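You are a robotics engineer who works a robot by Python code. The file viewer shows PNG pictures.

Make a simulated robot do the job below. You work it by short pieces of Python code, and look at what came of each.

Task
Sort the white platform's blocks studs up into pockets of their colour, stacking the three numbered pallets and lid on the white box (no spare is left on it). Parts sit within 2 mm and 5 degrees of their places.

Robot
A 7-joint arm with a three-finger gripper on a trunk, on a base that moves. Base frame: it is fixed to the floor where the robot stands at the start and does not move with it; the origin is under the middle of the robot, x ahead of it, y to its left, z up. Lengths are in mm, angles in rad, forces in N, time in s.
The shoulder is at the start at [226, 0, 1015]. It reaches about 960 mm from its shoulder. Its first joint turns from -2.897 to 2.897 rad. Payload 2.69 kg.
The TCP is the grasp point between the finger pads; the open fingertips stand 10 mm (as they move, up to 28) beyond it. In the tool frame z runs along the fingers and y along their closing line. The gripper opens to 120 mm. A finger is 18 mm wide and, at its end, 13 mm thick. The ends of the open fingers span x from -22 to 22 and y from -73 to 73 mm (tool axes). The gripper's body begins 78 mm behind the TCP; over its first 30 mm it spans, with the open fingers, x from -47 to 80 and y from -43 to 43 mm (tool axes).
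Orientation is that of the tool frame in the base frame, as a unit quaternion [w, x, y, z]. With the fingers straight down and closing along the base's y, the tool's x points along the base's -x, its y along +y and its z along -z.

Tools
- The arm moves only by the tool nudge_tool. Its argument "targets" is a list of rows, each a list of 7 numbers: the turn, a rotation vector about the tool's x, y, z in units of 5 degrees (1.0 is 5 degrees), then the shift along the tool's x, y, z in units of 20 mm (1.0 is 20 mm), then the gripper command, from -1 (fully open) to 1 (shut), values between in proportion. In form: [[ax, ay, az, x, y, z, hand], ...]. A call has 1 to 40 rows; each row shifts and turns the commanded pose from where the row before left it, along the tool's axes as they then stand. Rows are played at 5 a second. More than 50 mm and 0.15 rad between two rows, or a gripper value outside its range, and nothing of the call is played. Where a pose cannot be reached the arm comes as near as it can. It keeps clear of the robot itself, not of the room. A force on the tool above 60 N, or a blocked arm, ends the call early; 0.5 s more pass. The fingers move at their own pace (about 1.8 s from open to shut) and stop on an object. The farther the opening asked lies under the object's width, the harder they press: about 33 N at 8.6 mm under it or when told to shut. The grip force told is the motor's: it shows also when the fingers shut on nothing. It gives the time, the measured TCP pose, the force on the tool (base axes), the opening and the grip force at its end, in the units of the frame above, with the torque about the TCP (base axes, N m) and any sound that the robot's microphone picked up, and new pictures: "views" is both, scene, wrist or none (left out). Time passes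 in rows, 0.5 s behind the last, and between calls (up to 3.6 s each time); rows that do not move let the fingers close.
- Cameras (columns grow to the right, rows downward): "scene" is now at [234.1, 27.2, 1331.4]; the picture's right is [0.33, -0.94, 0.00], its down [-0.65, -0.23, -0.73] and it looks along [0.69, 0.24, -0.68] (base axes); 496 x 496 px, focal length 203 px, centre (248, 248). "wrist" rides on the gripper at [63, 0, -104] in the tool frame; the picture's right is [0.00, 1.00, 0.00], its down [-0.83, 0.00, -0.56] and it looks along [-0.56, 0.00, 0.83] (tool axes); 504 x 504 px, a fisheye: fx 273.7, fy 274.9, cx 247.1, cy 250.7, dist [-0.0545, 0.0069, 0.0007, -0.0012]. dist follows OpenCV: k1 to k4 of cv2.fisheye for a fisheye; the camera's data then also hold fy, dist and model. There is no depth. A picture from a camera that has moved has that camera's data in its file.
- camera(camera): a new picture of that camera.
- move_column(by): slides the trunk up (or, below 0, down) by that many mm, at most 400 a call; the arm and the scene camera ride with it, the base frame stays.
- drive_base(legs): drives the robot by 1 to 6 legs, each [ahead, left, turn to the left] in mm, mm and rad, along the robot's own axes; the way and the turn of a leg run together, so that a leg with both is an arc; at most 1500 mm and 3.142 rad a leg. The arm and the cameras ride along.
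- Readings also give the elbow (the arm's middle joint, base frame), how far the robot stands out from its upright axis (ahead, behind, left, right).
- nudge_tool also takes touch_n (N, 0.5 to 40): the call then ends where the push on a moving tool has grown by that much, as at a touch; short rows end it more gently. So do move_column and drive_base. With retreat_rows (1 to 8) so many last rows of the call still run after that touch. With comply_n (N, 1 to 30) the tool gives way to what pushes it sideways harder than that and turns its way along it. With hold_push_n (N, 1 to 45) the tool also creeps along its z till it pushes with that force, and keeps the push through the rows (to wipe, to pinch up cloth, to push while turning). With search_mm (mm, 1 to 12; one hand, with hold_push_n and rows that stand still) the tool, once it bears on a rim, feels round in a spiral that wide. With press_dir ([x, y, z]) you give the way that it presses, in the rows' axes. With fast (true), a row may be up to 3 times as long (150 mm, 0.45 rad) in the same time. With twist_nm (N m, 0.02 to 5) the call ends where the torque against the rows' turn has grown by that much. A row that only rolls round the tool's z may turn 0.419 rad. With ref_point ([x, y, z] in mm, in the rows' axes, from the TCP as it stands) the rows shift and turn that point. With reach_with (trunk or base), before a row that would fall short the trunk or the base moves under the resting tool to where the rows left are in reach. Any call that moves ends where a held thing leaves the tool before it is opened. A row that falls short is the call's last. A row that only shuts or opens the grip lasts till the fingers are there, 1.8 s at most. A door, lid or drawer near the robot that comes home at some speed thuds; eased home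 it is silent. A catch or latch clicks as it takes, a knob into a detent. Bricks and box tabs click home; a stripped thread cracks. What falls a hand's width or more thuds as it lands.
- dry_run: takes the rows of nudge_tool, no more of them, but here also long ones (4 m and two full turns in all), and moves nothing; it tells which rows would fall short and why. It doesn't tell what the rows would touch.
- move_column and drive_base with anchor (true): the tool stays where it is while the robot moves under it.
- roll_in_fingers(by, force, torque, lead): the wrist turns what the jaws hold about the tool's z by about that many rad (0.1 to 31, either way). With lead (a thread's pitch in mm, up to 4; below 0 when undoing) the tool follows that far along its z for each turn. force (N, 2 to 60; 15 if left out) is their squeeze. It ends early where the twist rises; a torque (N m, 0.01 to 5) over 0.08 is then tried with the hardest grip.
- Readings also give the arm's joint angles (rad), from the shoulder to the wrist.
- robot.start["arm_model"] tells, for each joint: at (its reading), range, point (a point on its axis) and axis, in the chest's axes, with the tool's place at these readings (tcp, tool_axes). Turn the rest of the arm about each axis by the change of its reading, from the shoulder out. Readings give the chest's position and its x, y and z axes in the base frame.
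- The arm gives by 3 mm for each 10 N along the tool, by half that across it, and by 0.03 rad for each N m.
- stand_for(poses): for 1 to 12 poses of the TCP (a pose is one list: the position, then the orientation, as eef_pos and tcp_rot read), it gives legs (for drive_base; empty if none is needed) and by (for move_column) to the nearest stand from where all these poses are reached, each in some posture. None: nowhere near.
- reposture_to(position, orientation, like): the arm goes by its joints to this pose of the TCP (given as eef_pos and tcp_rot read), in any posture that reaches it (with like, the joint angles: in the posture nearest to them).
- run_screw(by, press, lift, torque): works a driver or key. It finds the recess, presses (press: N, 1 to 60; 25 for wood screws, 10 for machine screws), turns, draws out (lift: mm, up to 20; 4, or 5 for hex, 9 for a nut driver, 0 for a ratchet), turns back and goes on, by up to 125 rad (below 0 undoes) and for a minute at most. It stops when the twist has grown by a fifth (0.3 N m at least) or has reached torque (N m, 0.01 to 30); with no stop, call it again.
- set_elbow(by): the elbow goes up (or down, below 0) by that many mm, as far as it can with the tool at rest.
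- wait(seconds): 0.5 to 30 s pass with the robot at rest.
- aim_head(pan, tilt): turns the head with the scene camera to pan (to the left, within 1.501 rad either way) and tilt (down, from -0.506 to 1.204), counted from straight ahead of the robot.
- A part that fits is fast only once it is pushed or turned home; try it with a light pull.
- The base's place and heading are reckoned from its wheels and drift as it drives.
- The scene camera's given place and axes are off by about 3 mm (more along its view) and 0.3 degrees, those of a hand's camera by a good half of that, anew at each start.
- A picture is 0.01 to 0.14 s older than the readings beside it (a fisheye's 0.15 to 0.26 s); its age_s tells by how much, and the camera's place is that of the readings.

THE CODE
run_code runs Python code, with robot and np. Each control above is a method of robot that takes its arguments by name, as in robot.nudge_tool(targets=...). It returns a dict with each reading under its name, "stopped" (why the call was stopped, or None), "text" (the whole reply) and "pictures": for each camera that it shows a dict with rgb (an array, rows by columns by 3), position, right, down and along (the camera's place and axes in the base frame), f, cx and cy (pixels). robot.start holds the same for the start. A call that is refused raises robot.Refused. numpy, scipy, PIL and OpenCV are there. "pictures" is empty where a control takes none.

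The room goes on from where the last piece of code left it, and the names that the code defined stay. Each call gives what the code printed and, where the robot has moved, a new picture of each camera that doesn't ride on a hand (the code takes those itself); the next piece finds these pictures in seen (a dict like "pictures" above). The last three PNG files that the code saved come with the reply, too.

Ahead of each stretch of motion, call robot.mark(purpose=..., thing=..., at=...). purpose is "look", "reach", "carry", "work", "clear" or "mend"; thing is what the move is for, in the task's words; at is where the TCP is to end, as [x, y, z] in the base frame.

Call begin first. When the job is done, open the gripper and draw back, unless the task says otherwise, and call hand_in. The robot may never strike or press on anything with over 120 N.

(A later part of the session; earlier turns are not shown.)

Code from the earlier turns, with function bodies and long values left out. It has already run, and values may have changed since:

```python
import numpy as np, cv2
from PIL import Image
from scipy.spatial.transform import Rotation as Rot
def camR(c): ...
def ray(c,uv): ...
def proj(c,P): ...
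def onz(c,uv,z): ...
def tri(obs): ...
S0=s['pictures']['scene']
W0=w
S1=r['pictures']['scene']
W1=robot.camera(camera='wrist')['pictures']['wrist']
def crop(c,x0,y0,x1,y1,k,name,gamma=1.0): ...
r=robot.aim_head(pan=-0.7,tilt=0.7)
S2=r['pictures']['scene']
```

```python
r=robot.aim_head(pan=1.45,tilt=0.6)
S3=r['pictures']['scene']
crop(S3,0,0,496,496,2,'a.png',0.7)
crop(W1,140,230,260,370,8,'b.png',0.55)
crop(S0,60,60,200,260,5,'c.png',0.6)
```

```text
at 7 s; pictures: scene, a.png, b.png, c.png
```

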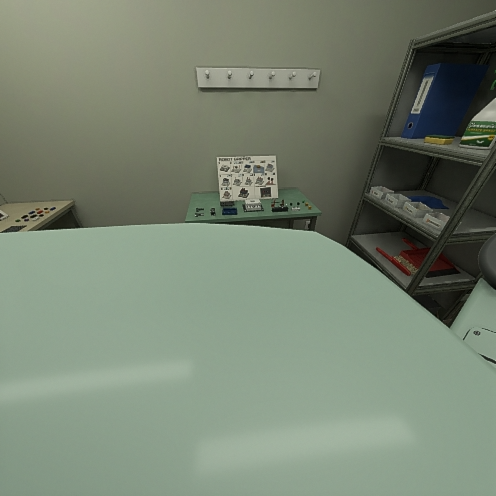

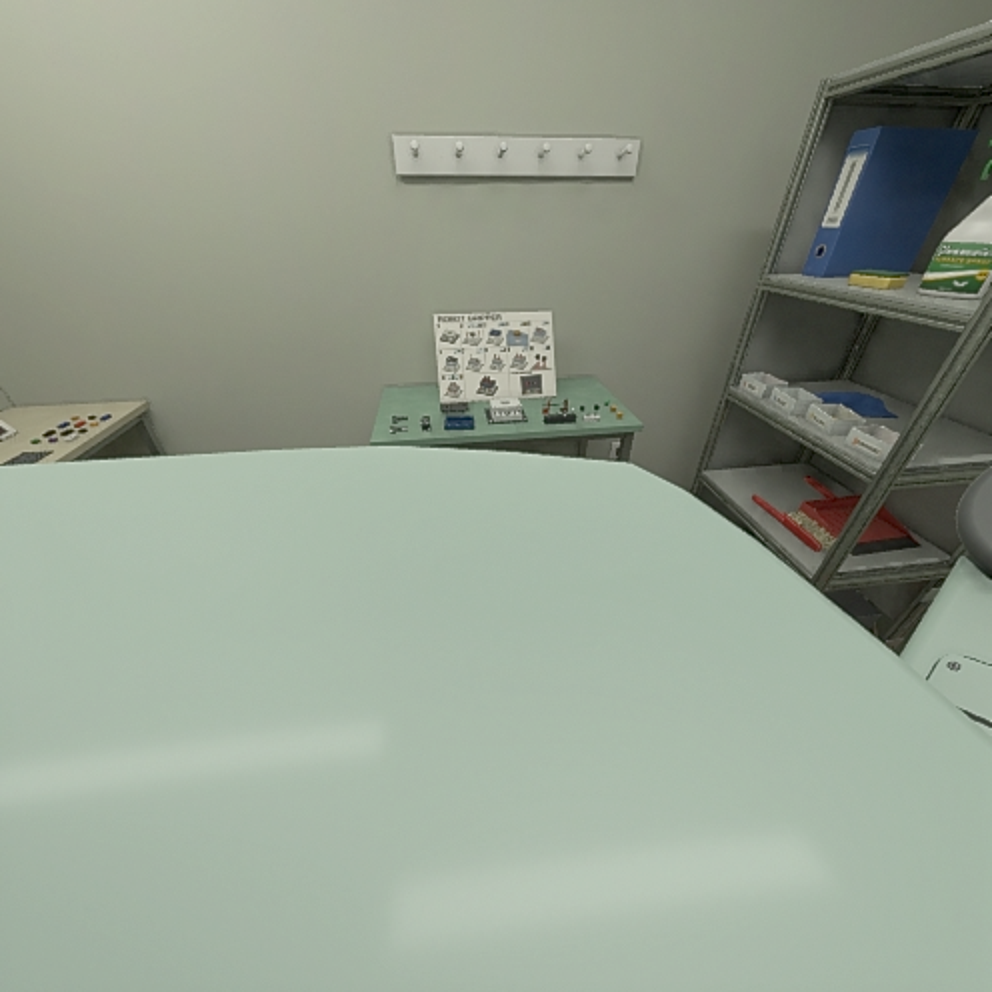

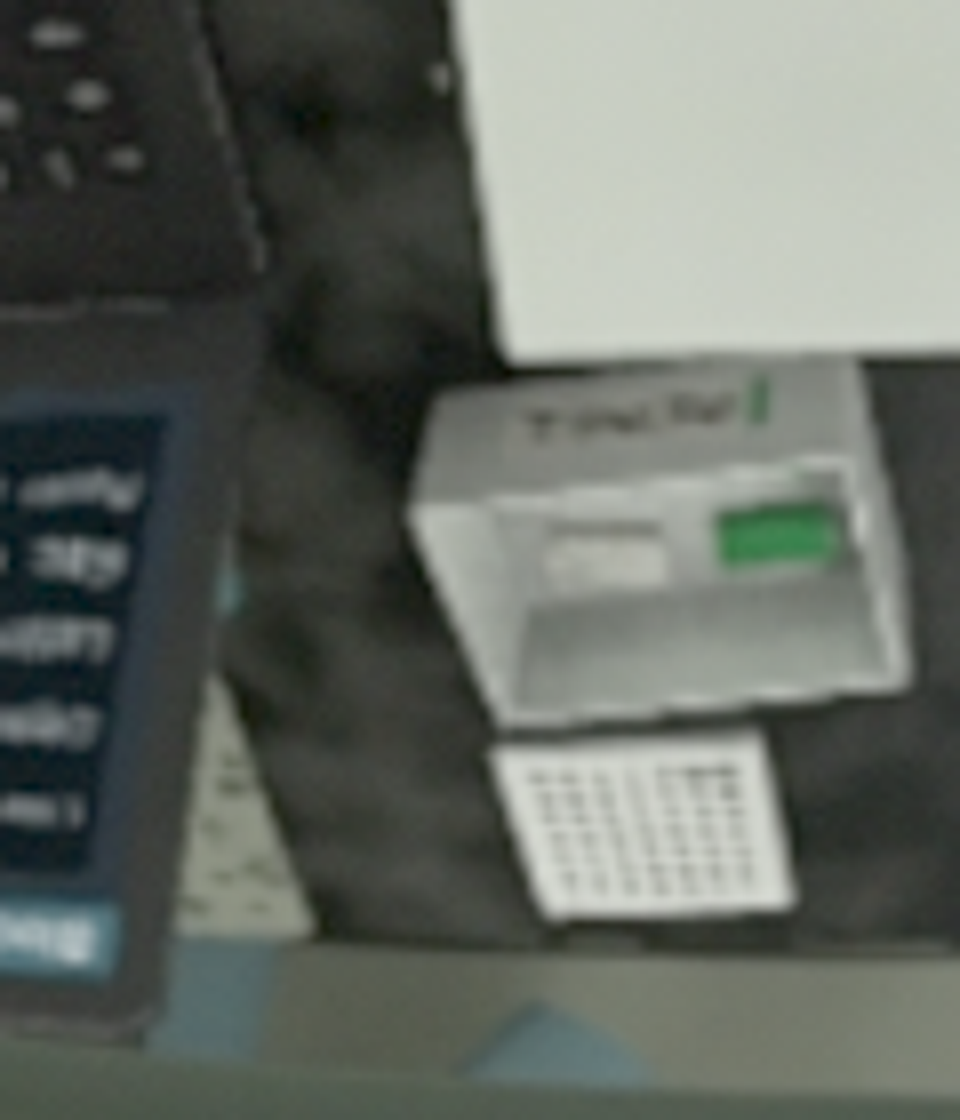

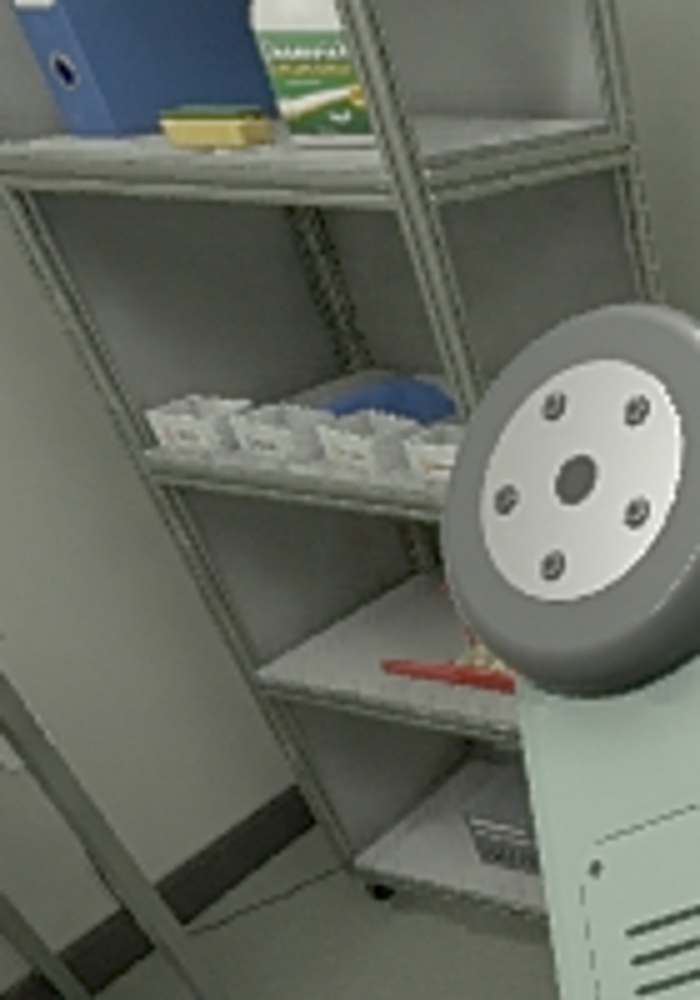

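```python
def boost(c,x0,y0,x1,y1,k,name,hi=70):
    im=np.clip(c['rgb'][y0:y1,x0:x1].astype(np.float32)/hi,0,1)**0.8*255
    Image.fromarray(im.astype(np.uint8)).resize((int((x1-x0)*k),int((y1-y0)*k)),Image.BICUBIC).save(name)
boost(W1,130,80,450,370,3.5,'a.png')
boost(S2,30,230,290,450,4.5,'b.png')
boost(W0,100,170,400,380,3.5,'c.png')
```

```text
at 7 s; pictures: a.png, b.png, c.png
```

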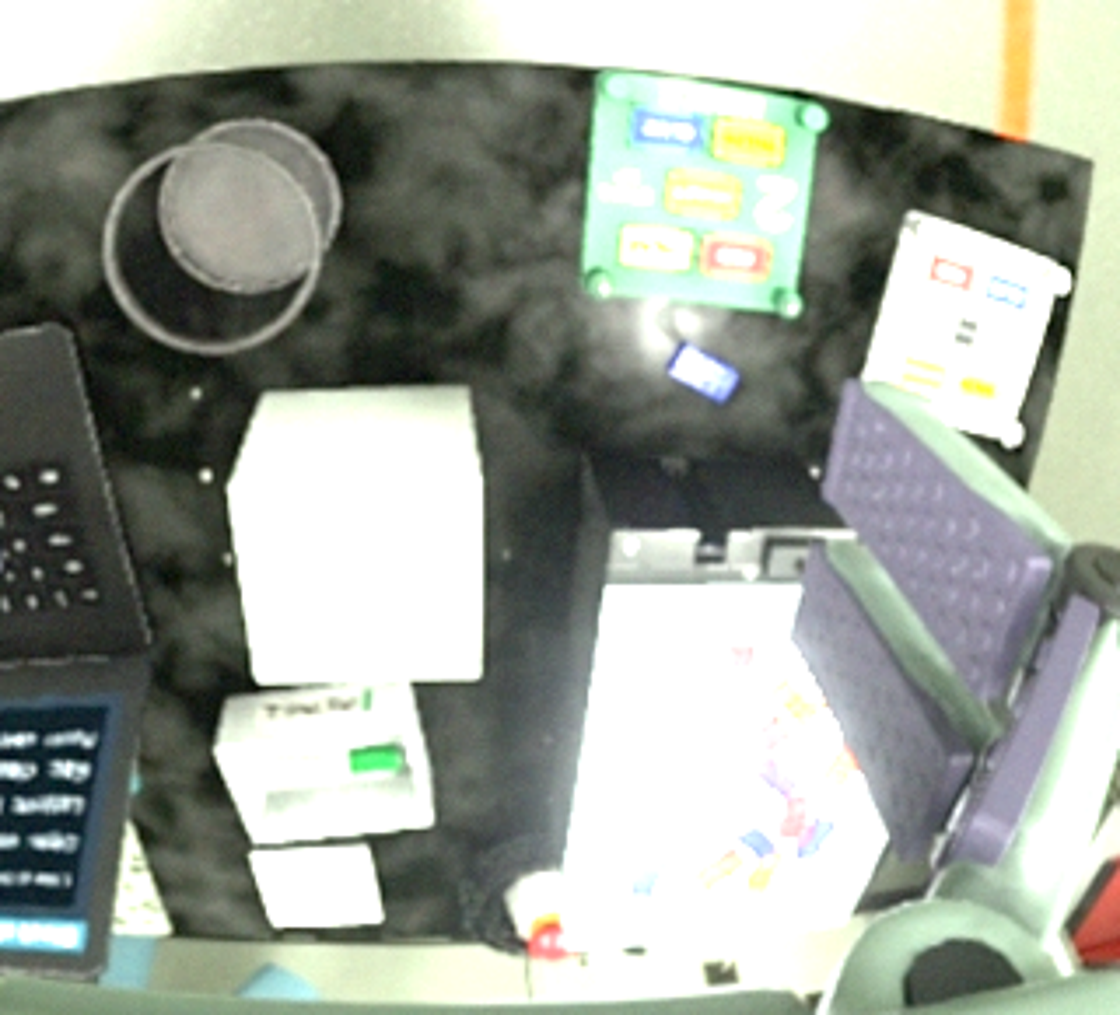

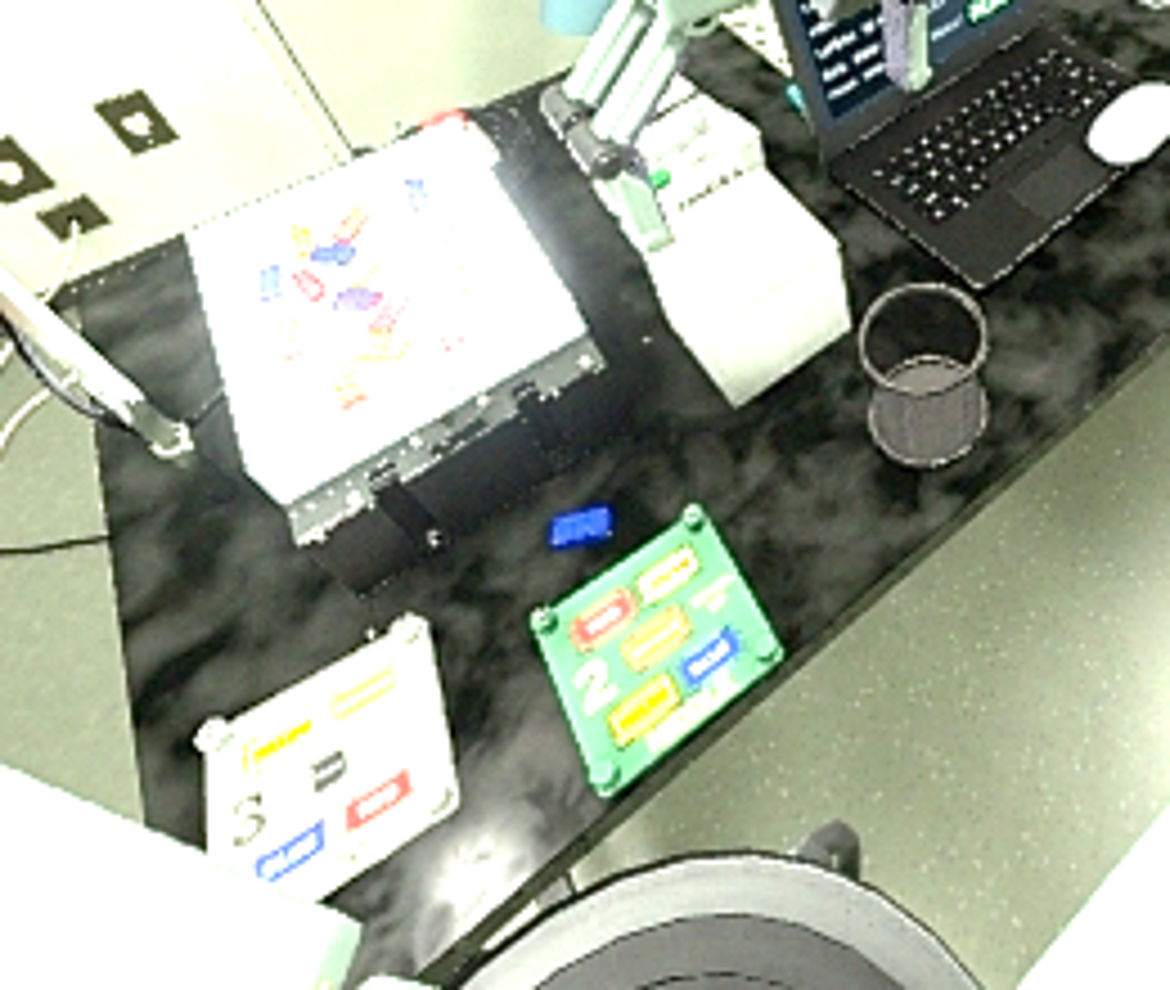

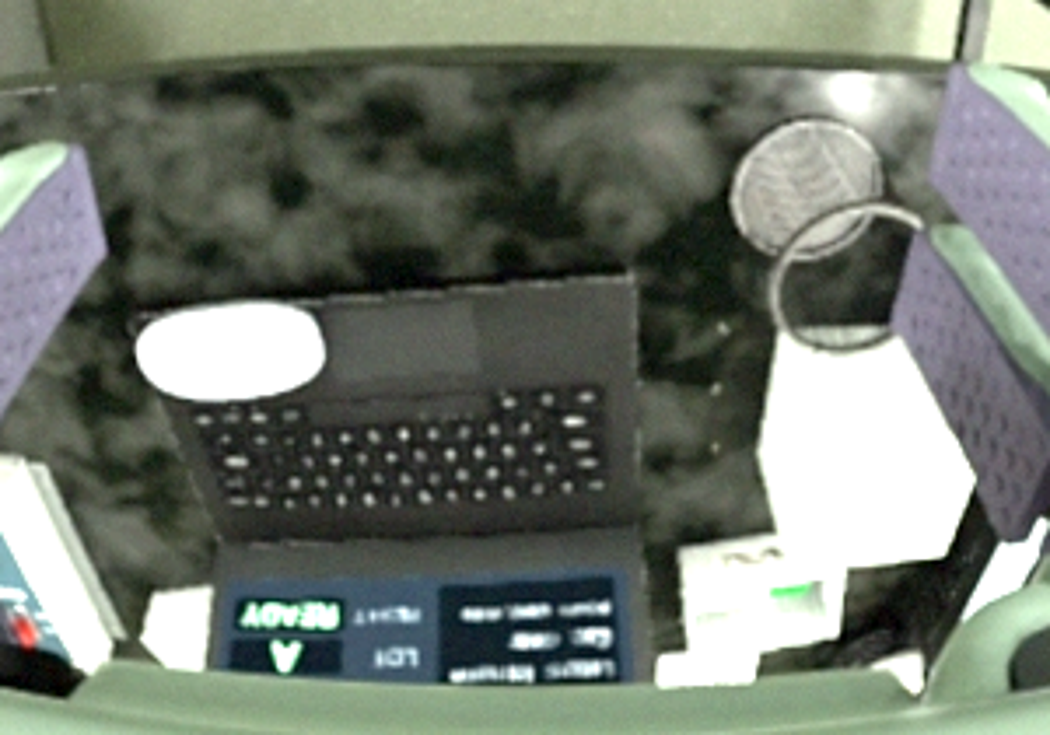

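```python
f=lambda L:[(290+a/8,160+b/8) for a,b in L]
print('blue',onz(S2,f([(645,262),(700,228),(778,257),(722,292)]),752))
print('white',onz(S2,f([(775,310),(805,280),(918,308),(868,358)]),750))
print('grey',onz(S2,f([(490,315),(575,257),(865,360),(790,420)]),755))
print('bluebox',onz(S2,f([(555,415),(630,355),(760,403),(690,468)]),795))
print('transl',onz(S2,f([(545,248),(590,215),(690,235)]),750))
print('corner',onz(S2,f([(960,320),(300,118)]),745))
print('beige',onz(W1,[(140+215/8,230+680/8),(140+315/8,230+930/8),(140+230/8,230+590/8)],750))
print('grey box',onz(W0,[(100+160/3.5,170+590/3.5)],750))
crop(S2,350,175,415,235,16,'a.png',0.7)
crop(S3,0,180,90,245,12,'b.png',0.8)
crop(S2,260,95,390,160,8,'c.png',0.8)
```

```text
blue [[  816.24 -1258.25   752.  ]
 [  817.13 -1360.97   752.  ]
 [  749.61 -1352.07   752.  ]
 [  750.88 -1250.36   752.  ]]
white [[  711.32 -1254.81   750.  ]
 [  718.37 -1328.97   750.  ]
 [  640.14 -1344.59   750.  ]
 [  632.77 -1226.04   750.  ]]
grey [[  847.33 -1064.68   755.  ]
 [  855.6  -1216.2    755.  ]
 [  630.75 -1209.07   755.  ]
 [  629.64 -1074.85   755.  ]]
bluebox [[ 713.96 -877.86  795.  ]
 [ 721.   -996.91  795.  ]
 [ 634.13 -996.9   795.  ]
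 [ 627.32 -879.35  795.  ]]
transl [[  884.53 -1225.87   750.  ]
 [  892.64 -1320.4    750.  ]
 [  817.74 -1345.23   750.  ]]
corner [[  613.24 -1360.16   745.  ]
 [ 1194.11 -1340.89   745.  ]]
beige [[1048.06 -132.89  750.  ]
 [1173.52 -124.32  750.  ]
 [1009.34 -120.35  750.  ]]
grey box [[1002.06 -443.59  750.  ]]
at 7 s; pictures: a.png, b.png, c.png
```

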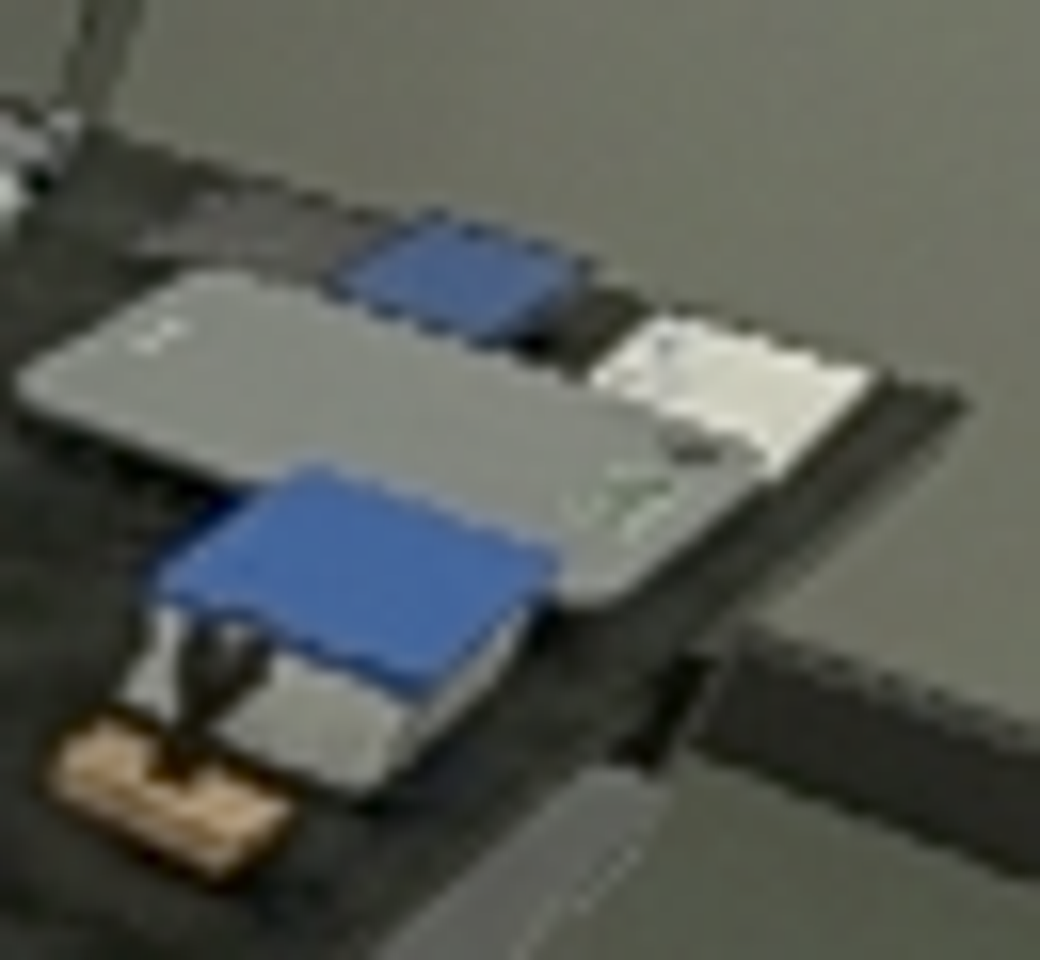

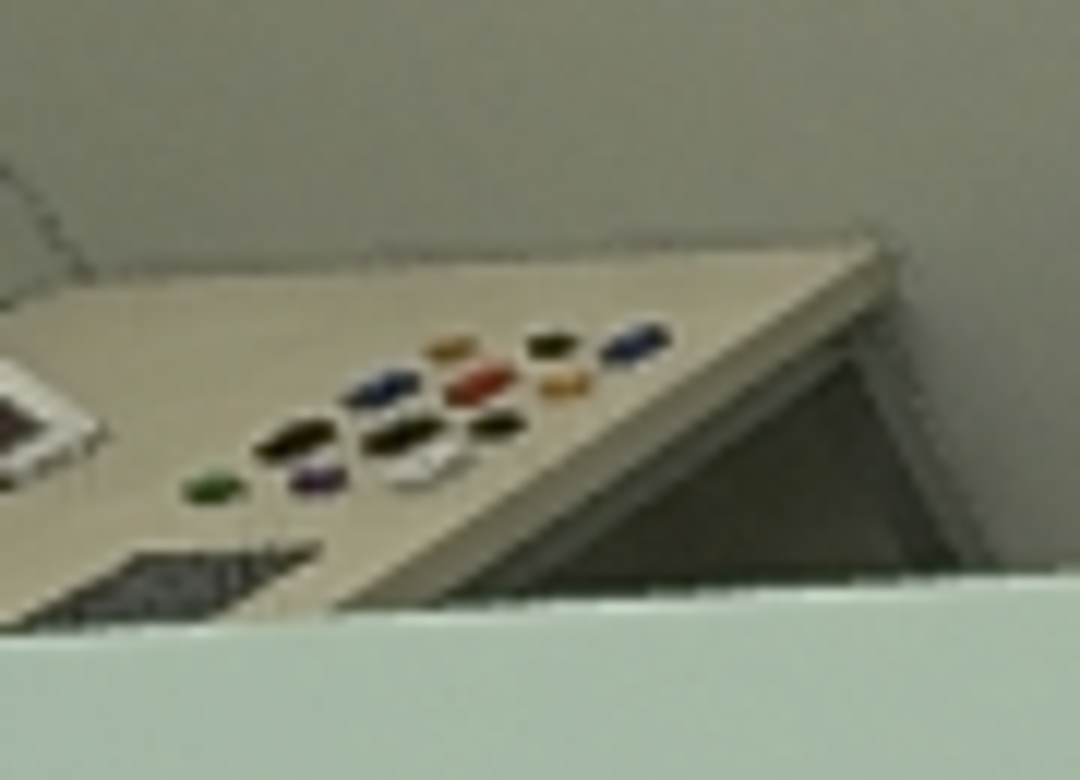

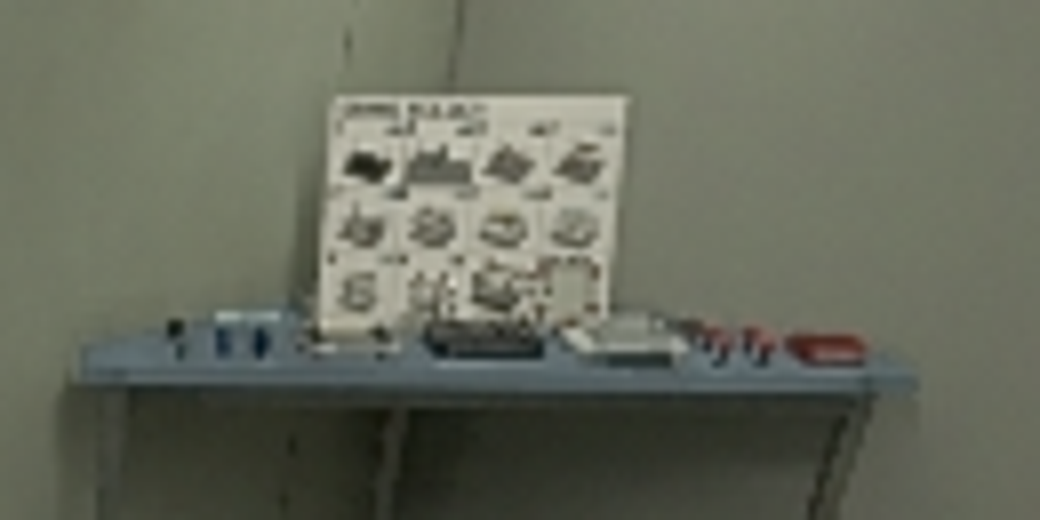

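```python
def ortho(c,z,x0,x1,y0,y1,res,interp=cv2.INTER_CUBIC):
    # rows: x from x1 (top) down to x0 ; cols: y from y1 (left) to y0
    xs=np.arange(x1,x0,-res); ys=np.arange(y1,y0,-res)
    X,Y=np.meshgrid(xs,ys,indexing='ij')
    P=np.stack([X,Y,np.full_like(X,z,dtype=float)],-1)
    uv=proj(c,P).astype(np.float32)
    out=cv2.remap(c['rgb'],uv[...,0],uv[...,1],interp)
    back=((P-c['position'])@c['along'])<0
    out[back]=0
    return out
def gam(im,g): return ((im/255.)**g*255).astype(np.uint8)
ims=[gam(ortho(c,748,560,1220,-1000,460,2.),0.6) for c in (S0,W0,S1,W1,S2)]
Image.fromarray(np.vstack([np.hstack(ims[0:2]),np.hstack(ims[2:4]),np.hstack([ims[4],ims[4]*0])])).save('a.png')
```

```text
at 7 s; pictures: a.png
```

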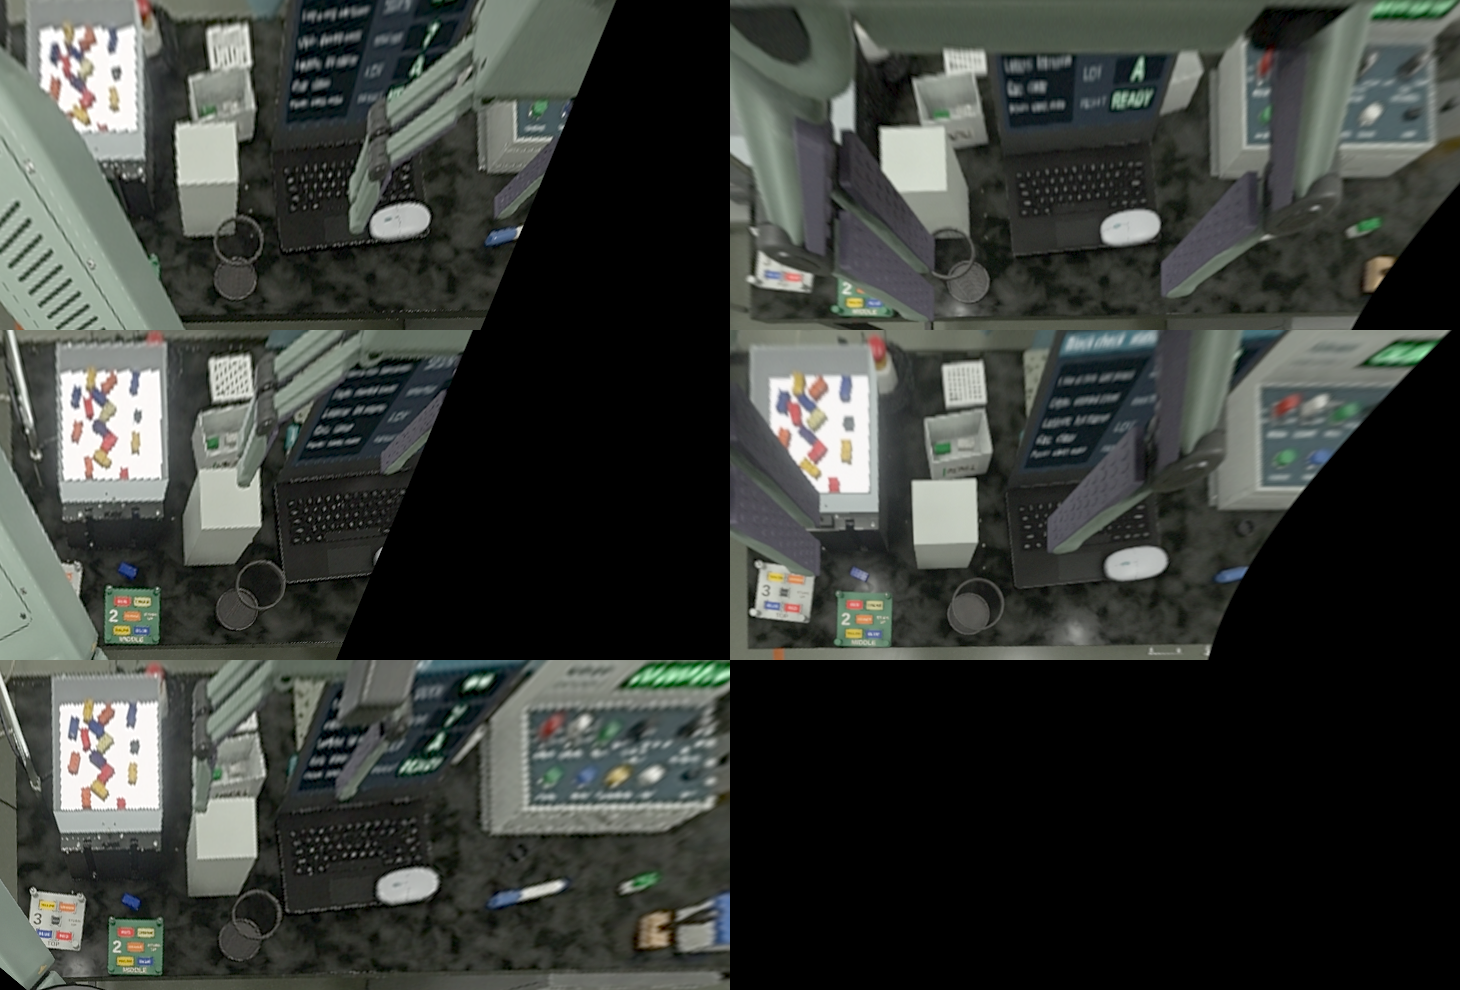

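```python
crop(S1,255,25,375,110,8,'a.png',0.8)
crop(S0,190,35,290,120,8,'b.png',0.8)
print('camtop',tri([(S0,(257,71)),(S1,(348.5,77.5))]))
print('posttop',tri([(S0,(208.7,43)),(S1,(279.3,36.5))]))
print('clamp',tri([(S0,(210,80)),(S1,(276,87))]))
print('postbase',onz(S1,[(230+205/6,190+378/6)],750),onz(S2,[(50+92/5,300+135/5)],750))
P=tri([(S0,(257,71)),(S1,(348.5,77.5))])[0]
for v in (96.5,105):
    d=ray(S0,(256,v))[0]; t=(P[0]-S0['position'][0])/d[0]; print(v,S0['position']+t*d)
for nm,L in [('FR',[(S1,(230+603/6,190+530/6)),(W1,(170+668/5,210+187/5))]),('BR',[(S1,(230+617/6,190+260/6)),(W1,(170+612/5,210+703/5))]),('BL',[(S1,(230+332/6,190+208/6)),(W1,(170+1005/5,210+668/5))])]:
    print(nm,tri(L))
print(robot.start['arm_model'])
```

```text
camtop (array([ 914.57,  239.57, 1304.45]), [0.29, 0.39])
posttop (array([ 925.26,  379.47, 1359.55]), [0.17, 0.28])
clamp (array([ 899.67,  372.94, 1286.09]), [0.61, 0.86])
postbase [[965.16 385.83 750.  ]] [[973.01 387.06 750.  ]]
96.5 [ 914.57  240.8  1250.54]
105 [ 914.57  240.24 1230.7 ]
FR (array([800.85, 145.4 , 859.09]), [4.92, 9.49])
BR (array([1039.54,  150.73,  856.32]), [0.44, 0.76])
BL (array([1030.96,  326.26,  860.69]), [0.1, 0.17])
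{'at': [-0.73339, 2.11098, 0.96918, 2.06088, 0.80303, 1.7579, 1.56713], 'range': [[-2.86234, 2.86234], [-1.15192, 2.16421], [-2.56563, 2.56563], [0.03491, 2.56563], [-2.86234, 2.86234], [-2.00713, 2.00713], [-3.00197, 3.00197]], 'point': [[100.0, 0.0, 100.0], [100.0, 0.0, 0.0], [168.8, 62.0, 55.5], [341.2, 178.2, 202.2], [366.2, 69.5, 247.8], [365.2, -171.1, 293.4], [365.2, -171.1, 223.4]], 'axis': [[0.0, 0.0, -1.0], [0.6693, -0.743, 0.0], [0.6372, 0.574, 0.5142], [0.6938, -0.1368, -0.707], [-0.0039, -0.9825, 0.1863], [1.0, -0.004, -0.0002], [-0.0002, -0.0002, -1.0]], 'slides': [False, False, False, False, False, False, False], 'tcp': [365.2, -171.1, 58.0], 'tool_axes': [[-1.0, 0.0003, 0.0002], [0.0003, 1.0, -0.0002], [-0.0002, -0.0002, -1.0]]}
at 7 s; pictures: a.png, b.png
```

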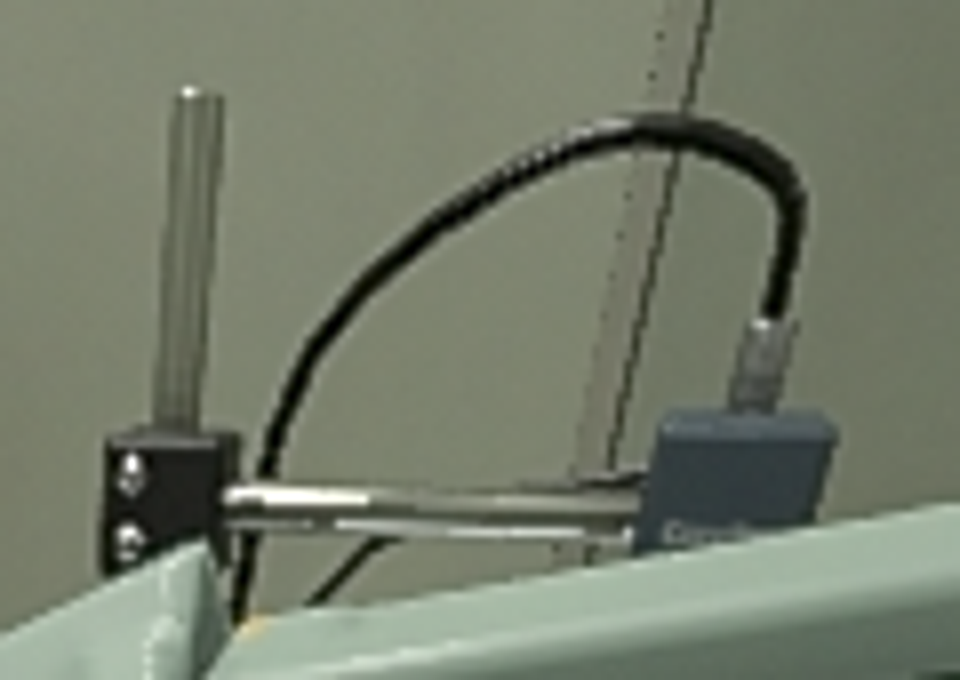

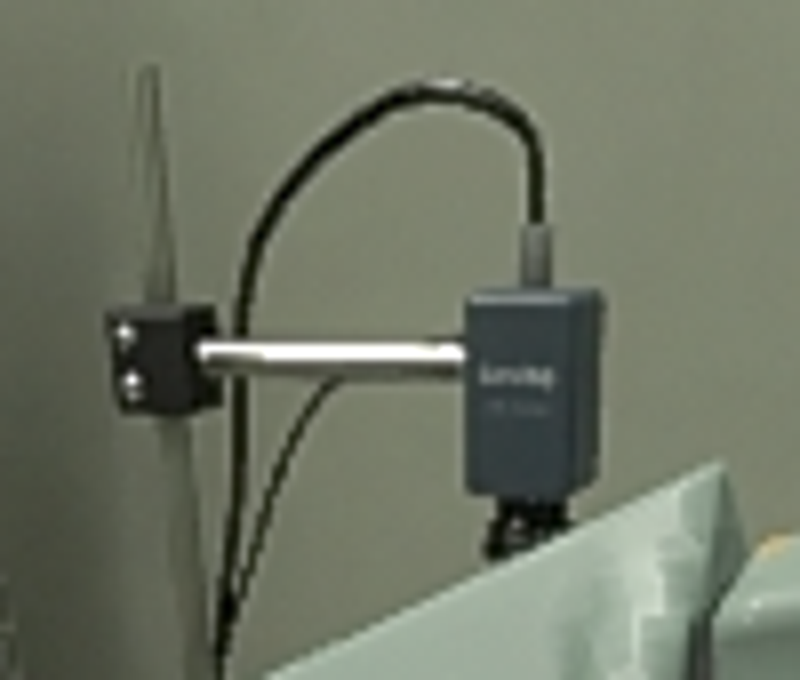

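```python
import pickle
def q2R(q): return Rot.from_quat([q[1],q[2],q[3],q[0]]).as_matrix()
def R2q(R):
    q=Rot.from_matrix(R).as_quat(); return [q[3],q[0],q[1],q[2]]
R0=np.diag([-1.,1,-1])
def Rz(d): return Rot.from_euler('z',d,degrees=True).as_matrix()
def Rx(d): return Rot.from_euler('x',d,degrees=True).as_matrix()
def Ry(d): return Rot.from_euler('y',d,degrees=True).as_matrix()
def Rd(yaw): return Rz(yaw)@R0
ST={'p':np.array(r['eef_pos'],float),'R':q2R(r['tcp_rot']),'w':120.}
def hcmd(w): return float(np.clip(1-w/60.,-1,1))
def plan(wps,step=35.,astep=0.12,p=None,R=None,w=None,blend=True):
    # wps: list of (p,R,w); None keeps the previous value. One eased, corner-rounded path.
    p=ST['p'] if p is None else p; R=ST['R'] if R is None else R; w=ST['w'] if w is None else w
    Ps=[np.array(p,float)];Rs=[R];Ws=[w]
    for a,b,c in wps:
        Ps.append(Ps[-1] if a is None else np.array(a,float)); Rs.append(Rs[-1] if b is None else b); Ws.append(Ws[-1] if c is None else c)
    L=[max(np.linalg.norm(Ps[i+1]-Ps[i])/step,np.linalg.norm(Rot.from_matrix(Rs[i].T@Rs[i+1]).as_rotvec())/astep,abs(Ws[i+1]-Ws[i])/14.,1e-3) for i in range(len(wps))]
    cum=np.r_[0,np.cumsum(L)]; T=cum[-1]
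    n=int(np.ceil(T+1.6)) if T>1.2 else (2 if T>0.4 else 1)
    v=np.ones(n)
    if n>=5: v[0]=v[-1]=0.45; v[1]=v[-2]=0.8
    elif n>=3: v[0]=v[-1]=0.55
    s=np.cumsum(v)/v.sum()*T
    out=[]
    for x in s:
        i=min(np.searchsorted(cum,x-1e-9)-1,len(L)-1); i=max(i,0); u=np.clip((x-cum[i])/L[i],0,1)
        out.append((Ps[i]+(Ps[i+1]-Ps[i])*u,Rs[i]@Rot.from_rotvec(Rot.from_matrix(Rs[i].T@Rs[i+1]).as_rotvec()*u).as_matrix(),Ws[i]+(Ws[i+1]-Ws[i])*u))
    return out
def torows(poses,p=None,R=None):
    p=ST['p'] if p is None else p; R=ST['R'] if R is None else R; rows=[]
    for P_,R_,w_ in poses:
        rv=Rot.from_matrix(R.T@R_).as_rotvec(); t=R.T@(P_-p)
        rows.append([float(x) for x in np.r_[np.degrees(rv)/5,t/20,hcmd(w_)]]); p,R=P_,R_
    return rows
LOG=[]
def show(r):
    Rm=q2R(r['tcp_rot']); e=np.degrees(Rot.from_matrix(Rm@ST['R'].T).as_rotvec())
    print('t',r['time'],'pos',r['eef_pos'],'err',np.array(r['eef_pos'])-ST['p'],'rot err',e,'F',r['contact_force'],'w',r['width'],'g',r['gripper_force'],'stop',r['stopped'])
    print('   q',r['joint angles'],'elbow',r['elbow'],[l for l in r['text'].split('\n') if any(k in l.lower() for k in('sound','heard','short','click','thud'))])
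def run(poses,views=None,quiet=False,**kw):
    global last
    rows=torows(poses)
    if views: kw['views']=views
    r=robot.nudge_tool(targets=rows,**kw); last=r
    ST['p'],ST['R'],ST['w']=poses[-1]
    if r['stopped']:
        print('STOPPED',r['stopped'])
        ST['p']=np.array(r['eef_pos'],float); ST['R']=q2R(r['tcp_rot'])
    LOG.append({k:v for k,v in r.items() if k!='pictures'})
    if not quiet: show(r)
    return r
def go(wps,step=35.,astep=0.12,**kw): return run(plan(wps,step,astep),**kw)
def dry(wps,step=35.,astep=0.12):
    r=robot.dry_run(targets=torows(plan(wps,step,astep))); print(r['text']); return r
PICS={}
def wpic(name):
    c=robot.camera(camera='wrist')['pictures']['wrist']; c=dict(c); c['tcp']=np.array(last['eef_pos'],float); c['Rt']=q2R(last['tcp_rot']); c['w']=last['width']; PICS[name]=c; return c
dry([([700,250,900],Rd(0),None),([870,235,900],None,None)])
robot.mark(purpose='reach',thing='pallets and blocks',at=[700,250,900])
r=go([([700,250,900],Rd(0),None)])
print(r['text'])
W2=wpic('W2'); crop(W2,0,0,504,400,2.4,'a.png',0.8)
r2=robot.aim_head(pan=0.0,tilt=0.65); S4=r2['pictures']['scene']
```

```text
every row is in reach
t 9.2 pos [699.9, 251.9, 899.8] err [-0.1  1.9 -0.2] rot err [-0.11 -0.   -0.23] F [0.0, 0.0, -0.4] w 120.1 g 0.1 stop None
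   q [-1.267, 1.703, 1.236, 2.342, 1.239, 1.712, 2.023] elbow [518.2, 557.9, 1071.2] []
time: 9.2
eef_pos: [699.9, 251.9, 899.8]
tcp_rot: [0.0, 0.002, 1.0, -0.001]
contact_force: [0.0, 0.0, -0.4]
torque: [0.01, -0.03, -0.02]
width: 120.1
gripper_force: 0.1
joint angles: [-1.267, 1.703, 1.236, 2.342, 1.239, 1.712, 2.023]
elbow: [518.2, 557.9, 1071.2]
joints allow a turn about the tool's z of: [1.047, -1.92]
trunk travel left (down, up): [-592.0, 21.0]
robot x, y, heading: [149.5, 226.2, -0.004]
stands out: [597.0, 306.0, 393.0, 306.0]
chest position: [277.6, 228.6, 1014.0]
chest axes: [[1.0, -0.0032, 0.0], [0.0032, 1.0, 0.0], [0.0, 0.0, 1.0]]
head pan, tilt: [1.45, 0.6]
at 11 s; pictures: scene, a.png
```

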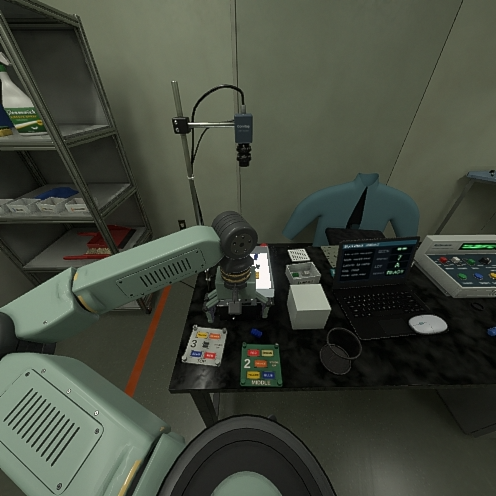

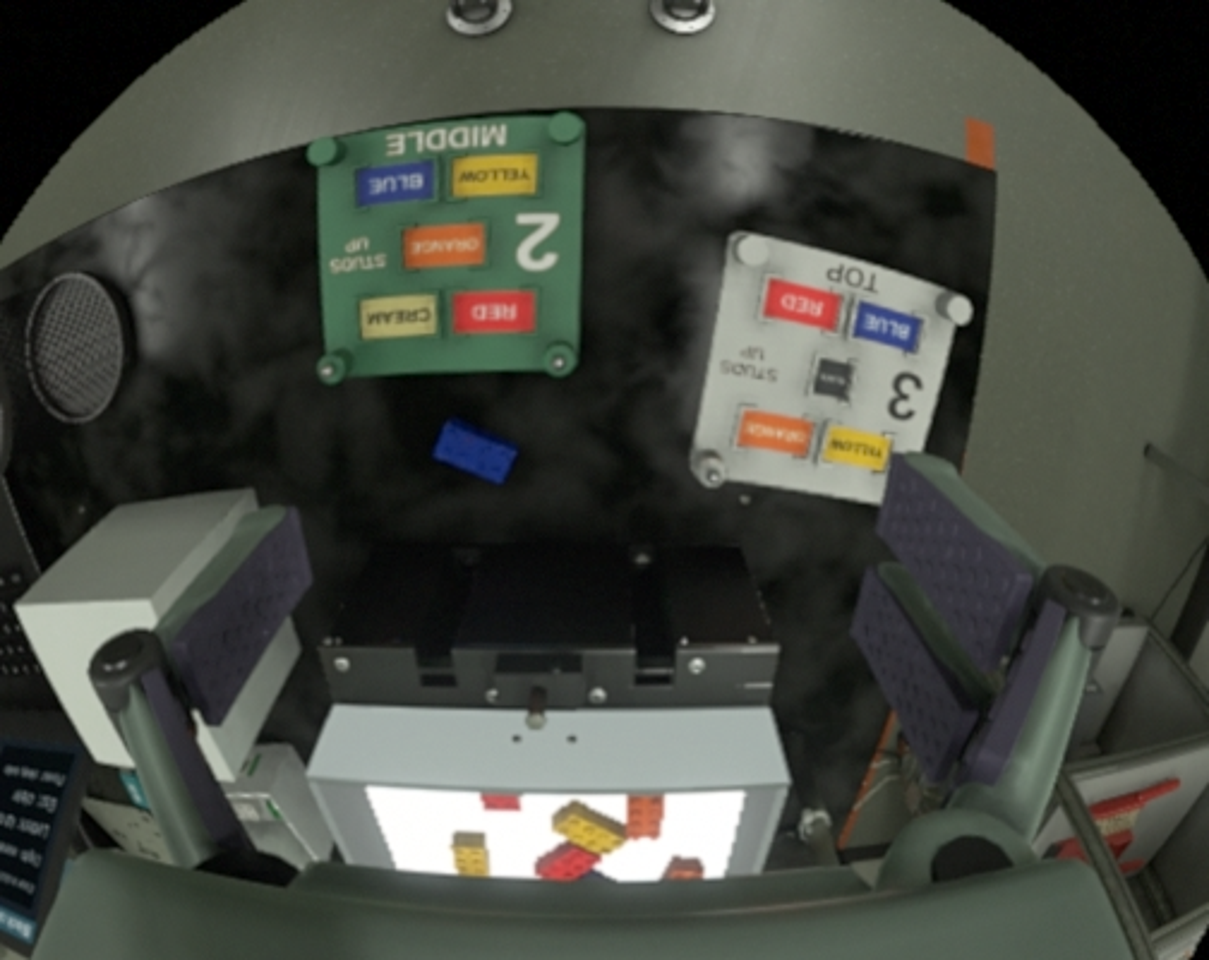

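```python
crop(W2,10,300,130,390,9,'a.png',0.7)
crop(S4,270,200,440,330,7,'b.png',0.6)
d=ray(S4,(244,166))[0]; print(S4['position']+d*(925-S4['position'][0])/d[0])
Image.fromarray(gam(ortho(W2,751,575,770,120,430,0.25),0.8)).save('c.png')
```

```text
[ 925.    237.36 1195.41]
at 11 s; pictures: a.png, b.png, c.png
```

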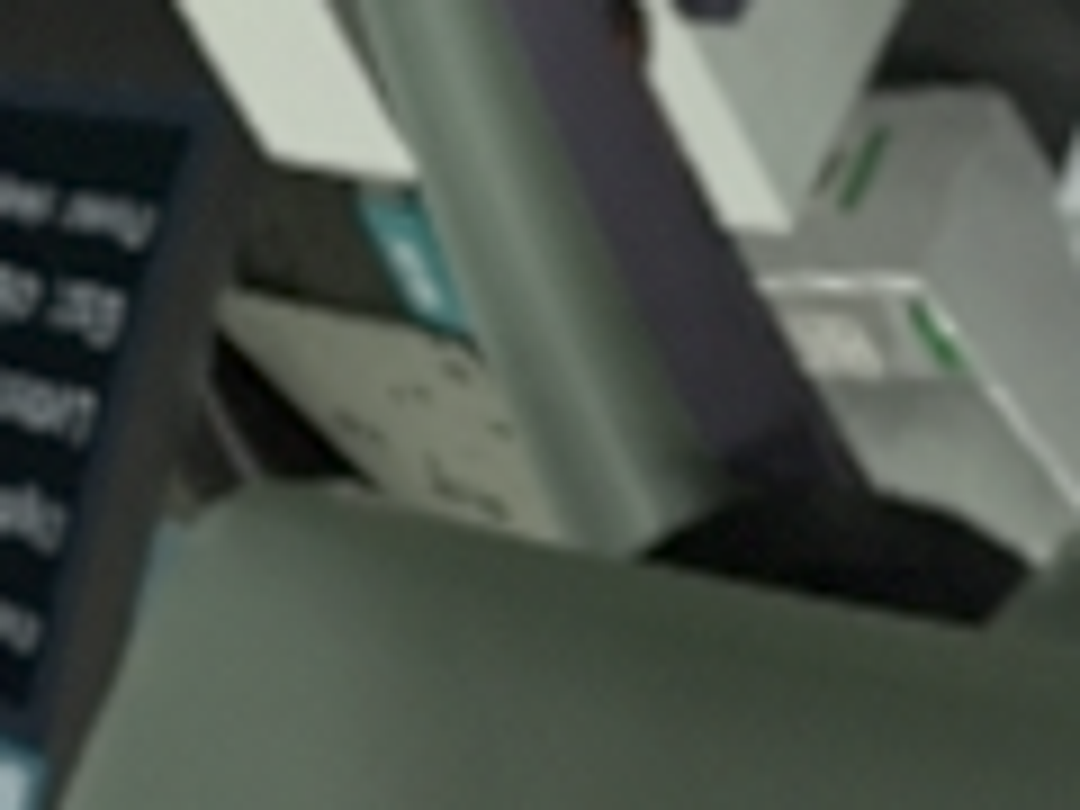

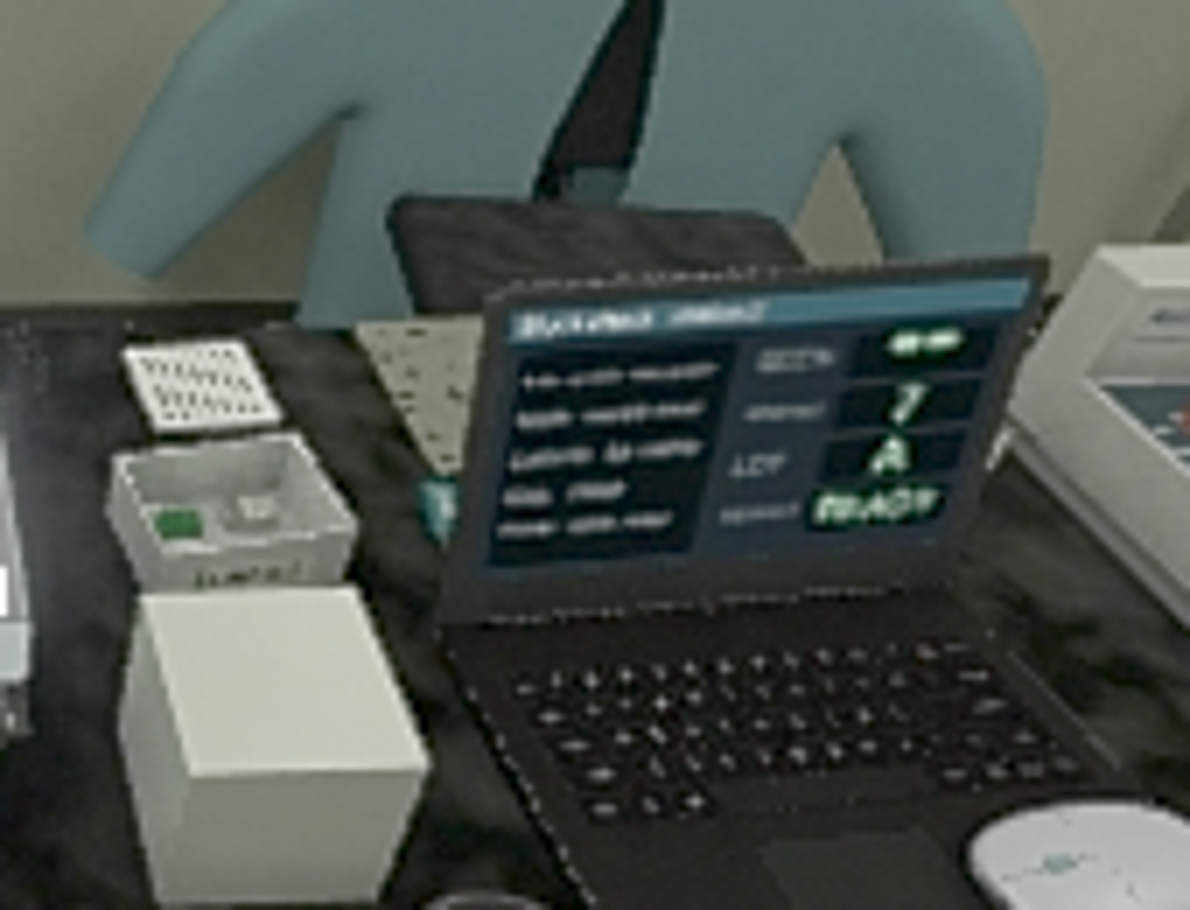

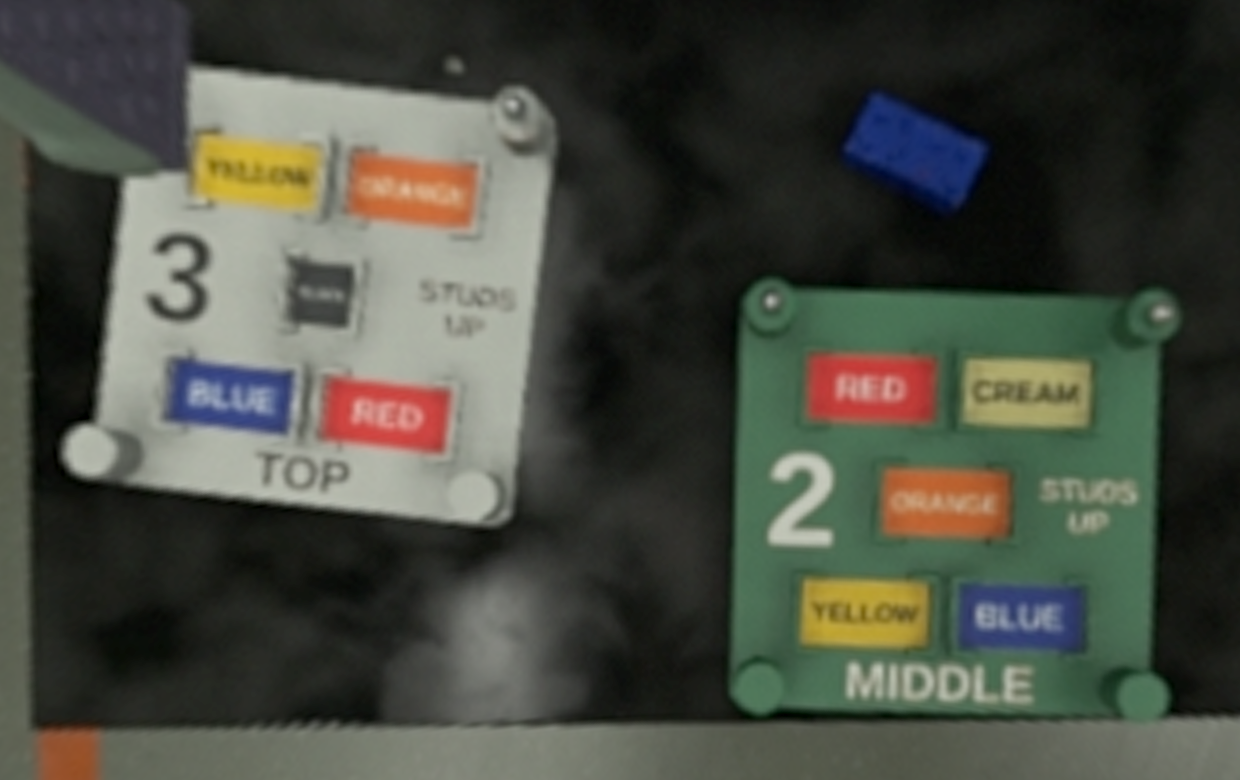

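```python
def ncc(a,b):
    a=a-a.mean(); b=b-b.mean(); return (a*b).sum()/np.sqrt((a*a).sum()*(b*b).sum())
def sweep(c1,c2,x,y,h,zs,res=0.7):
    out=[]
    for z in zs:
        # keep the patch fixed in c2
        p=onz(c2,proj(c2,[x,y,zs[len(zs)//2]]),z)[0]
        a=ortho(c1,z,p[0]-h,p[0]+h-1e-6,p[1]-h,p[1]+h-1e-6,res).astype(float).mean(2); b=ortho(c2,z,p[0]-h,p[0]+h-1e-6,p[1]-h,p[1]+h-1e-6,res).astype(float).mean(2)
        out.append(ncc(a,b))
    i=int(np.argmax(out)); return zs[i],round(out[i],3)
zs=np.arange(710,790,0.5)
print('p2',sweep(W1,W2,644,193,35,zs))
print('p3',sweep(W1,W2,672,345,25,zs))
print('desk',sweep(W1,W2,660,100,30,zs),sweep(W1,W2,600,390,15,zs),sweep(W1,W2,590,410,20,zs))
print('corner',tri([(W1,(442.3,126.5)),(W2,(995/2.4,172/2.4))]))
crop(S4,160,310,310,400,8,'a.png',0.5)
boost(W2,110,30,420,240,4,'b.png',90)
```

```text
p2 (np.float64(745.0), np.float64(0.752))
p3 (np.float64(750.5), np.float64(0.736))
desk (np.float64(738.0), np.float64(0.378)) (np.float64(726.5), np.float64(0.949)) (np.float64(731.5), np.float64(0.938))
corner (array([585.61, 431.02, 739.93]), [0.84, 1.5])
at 11 s; pictures: a.png, b.png
```

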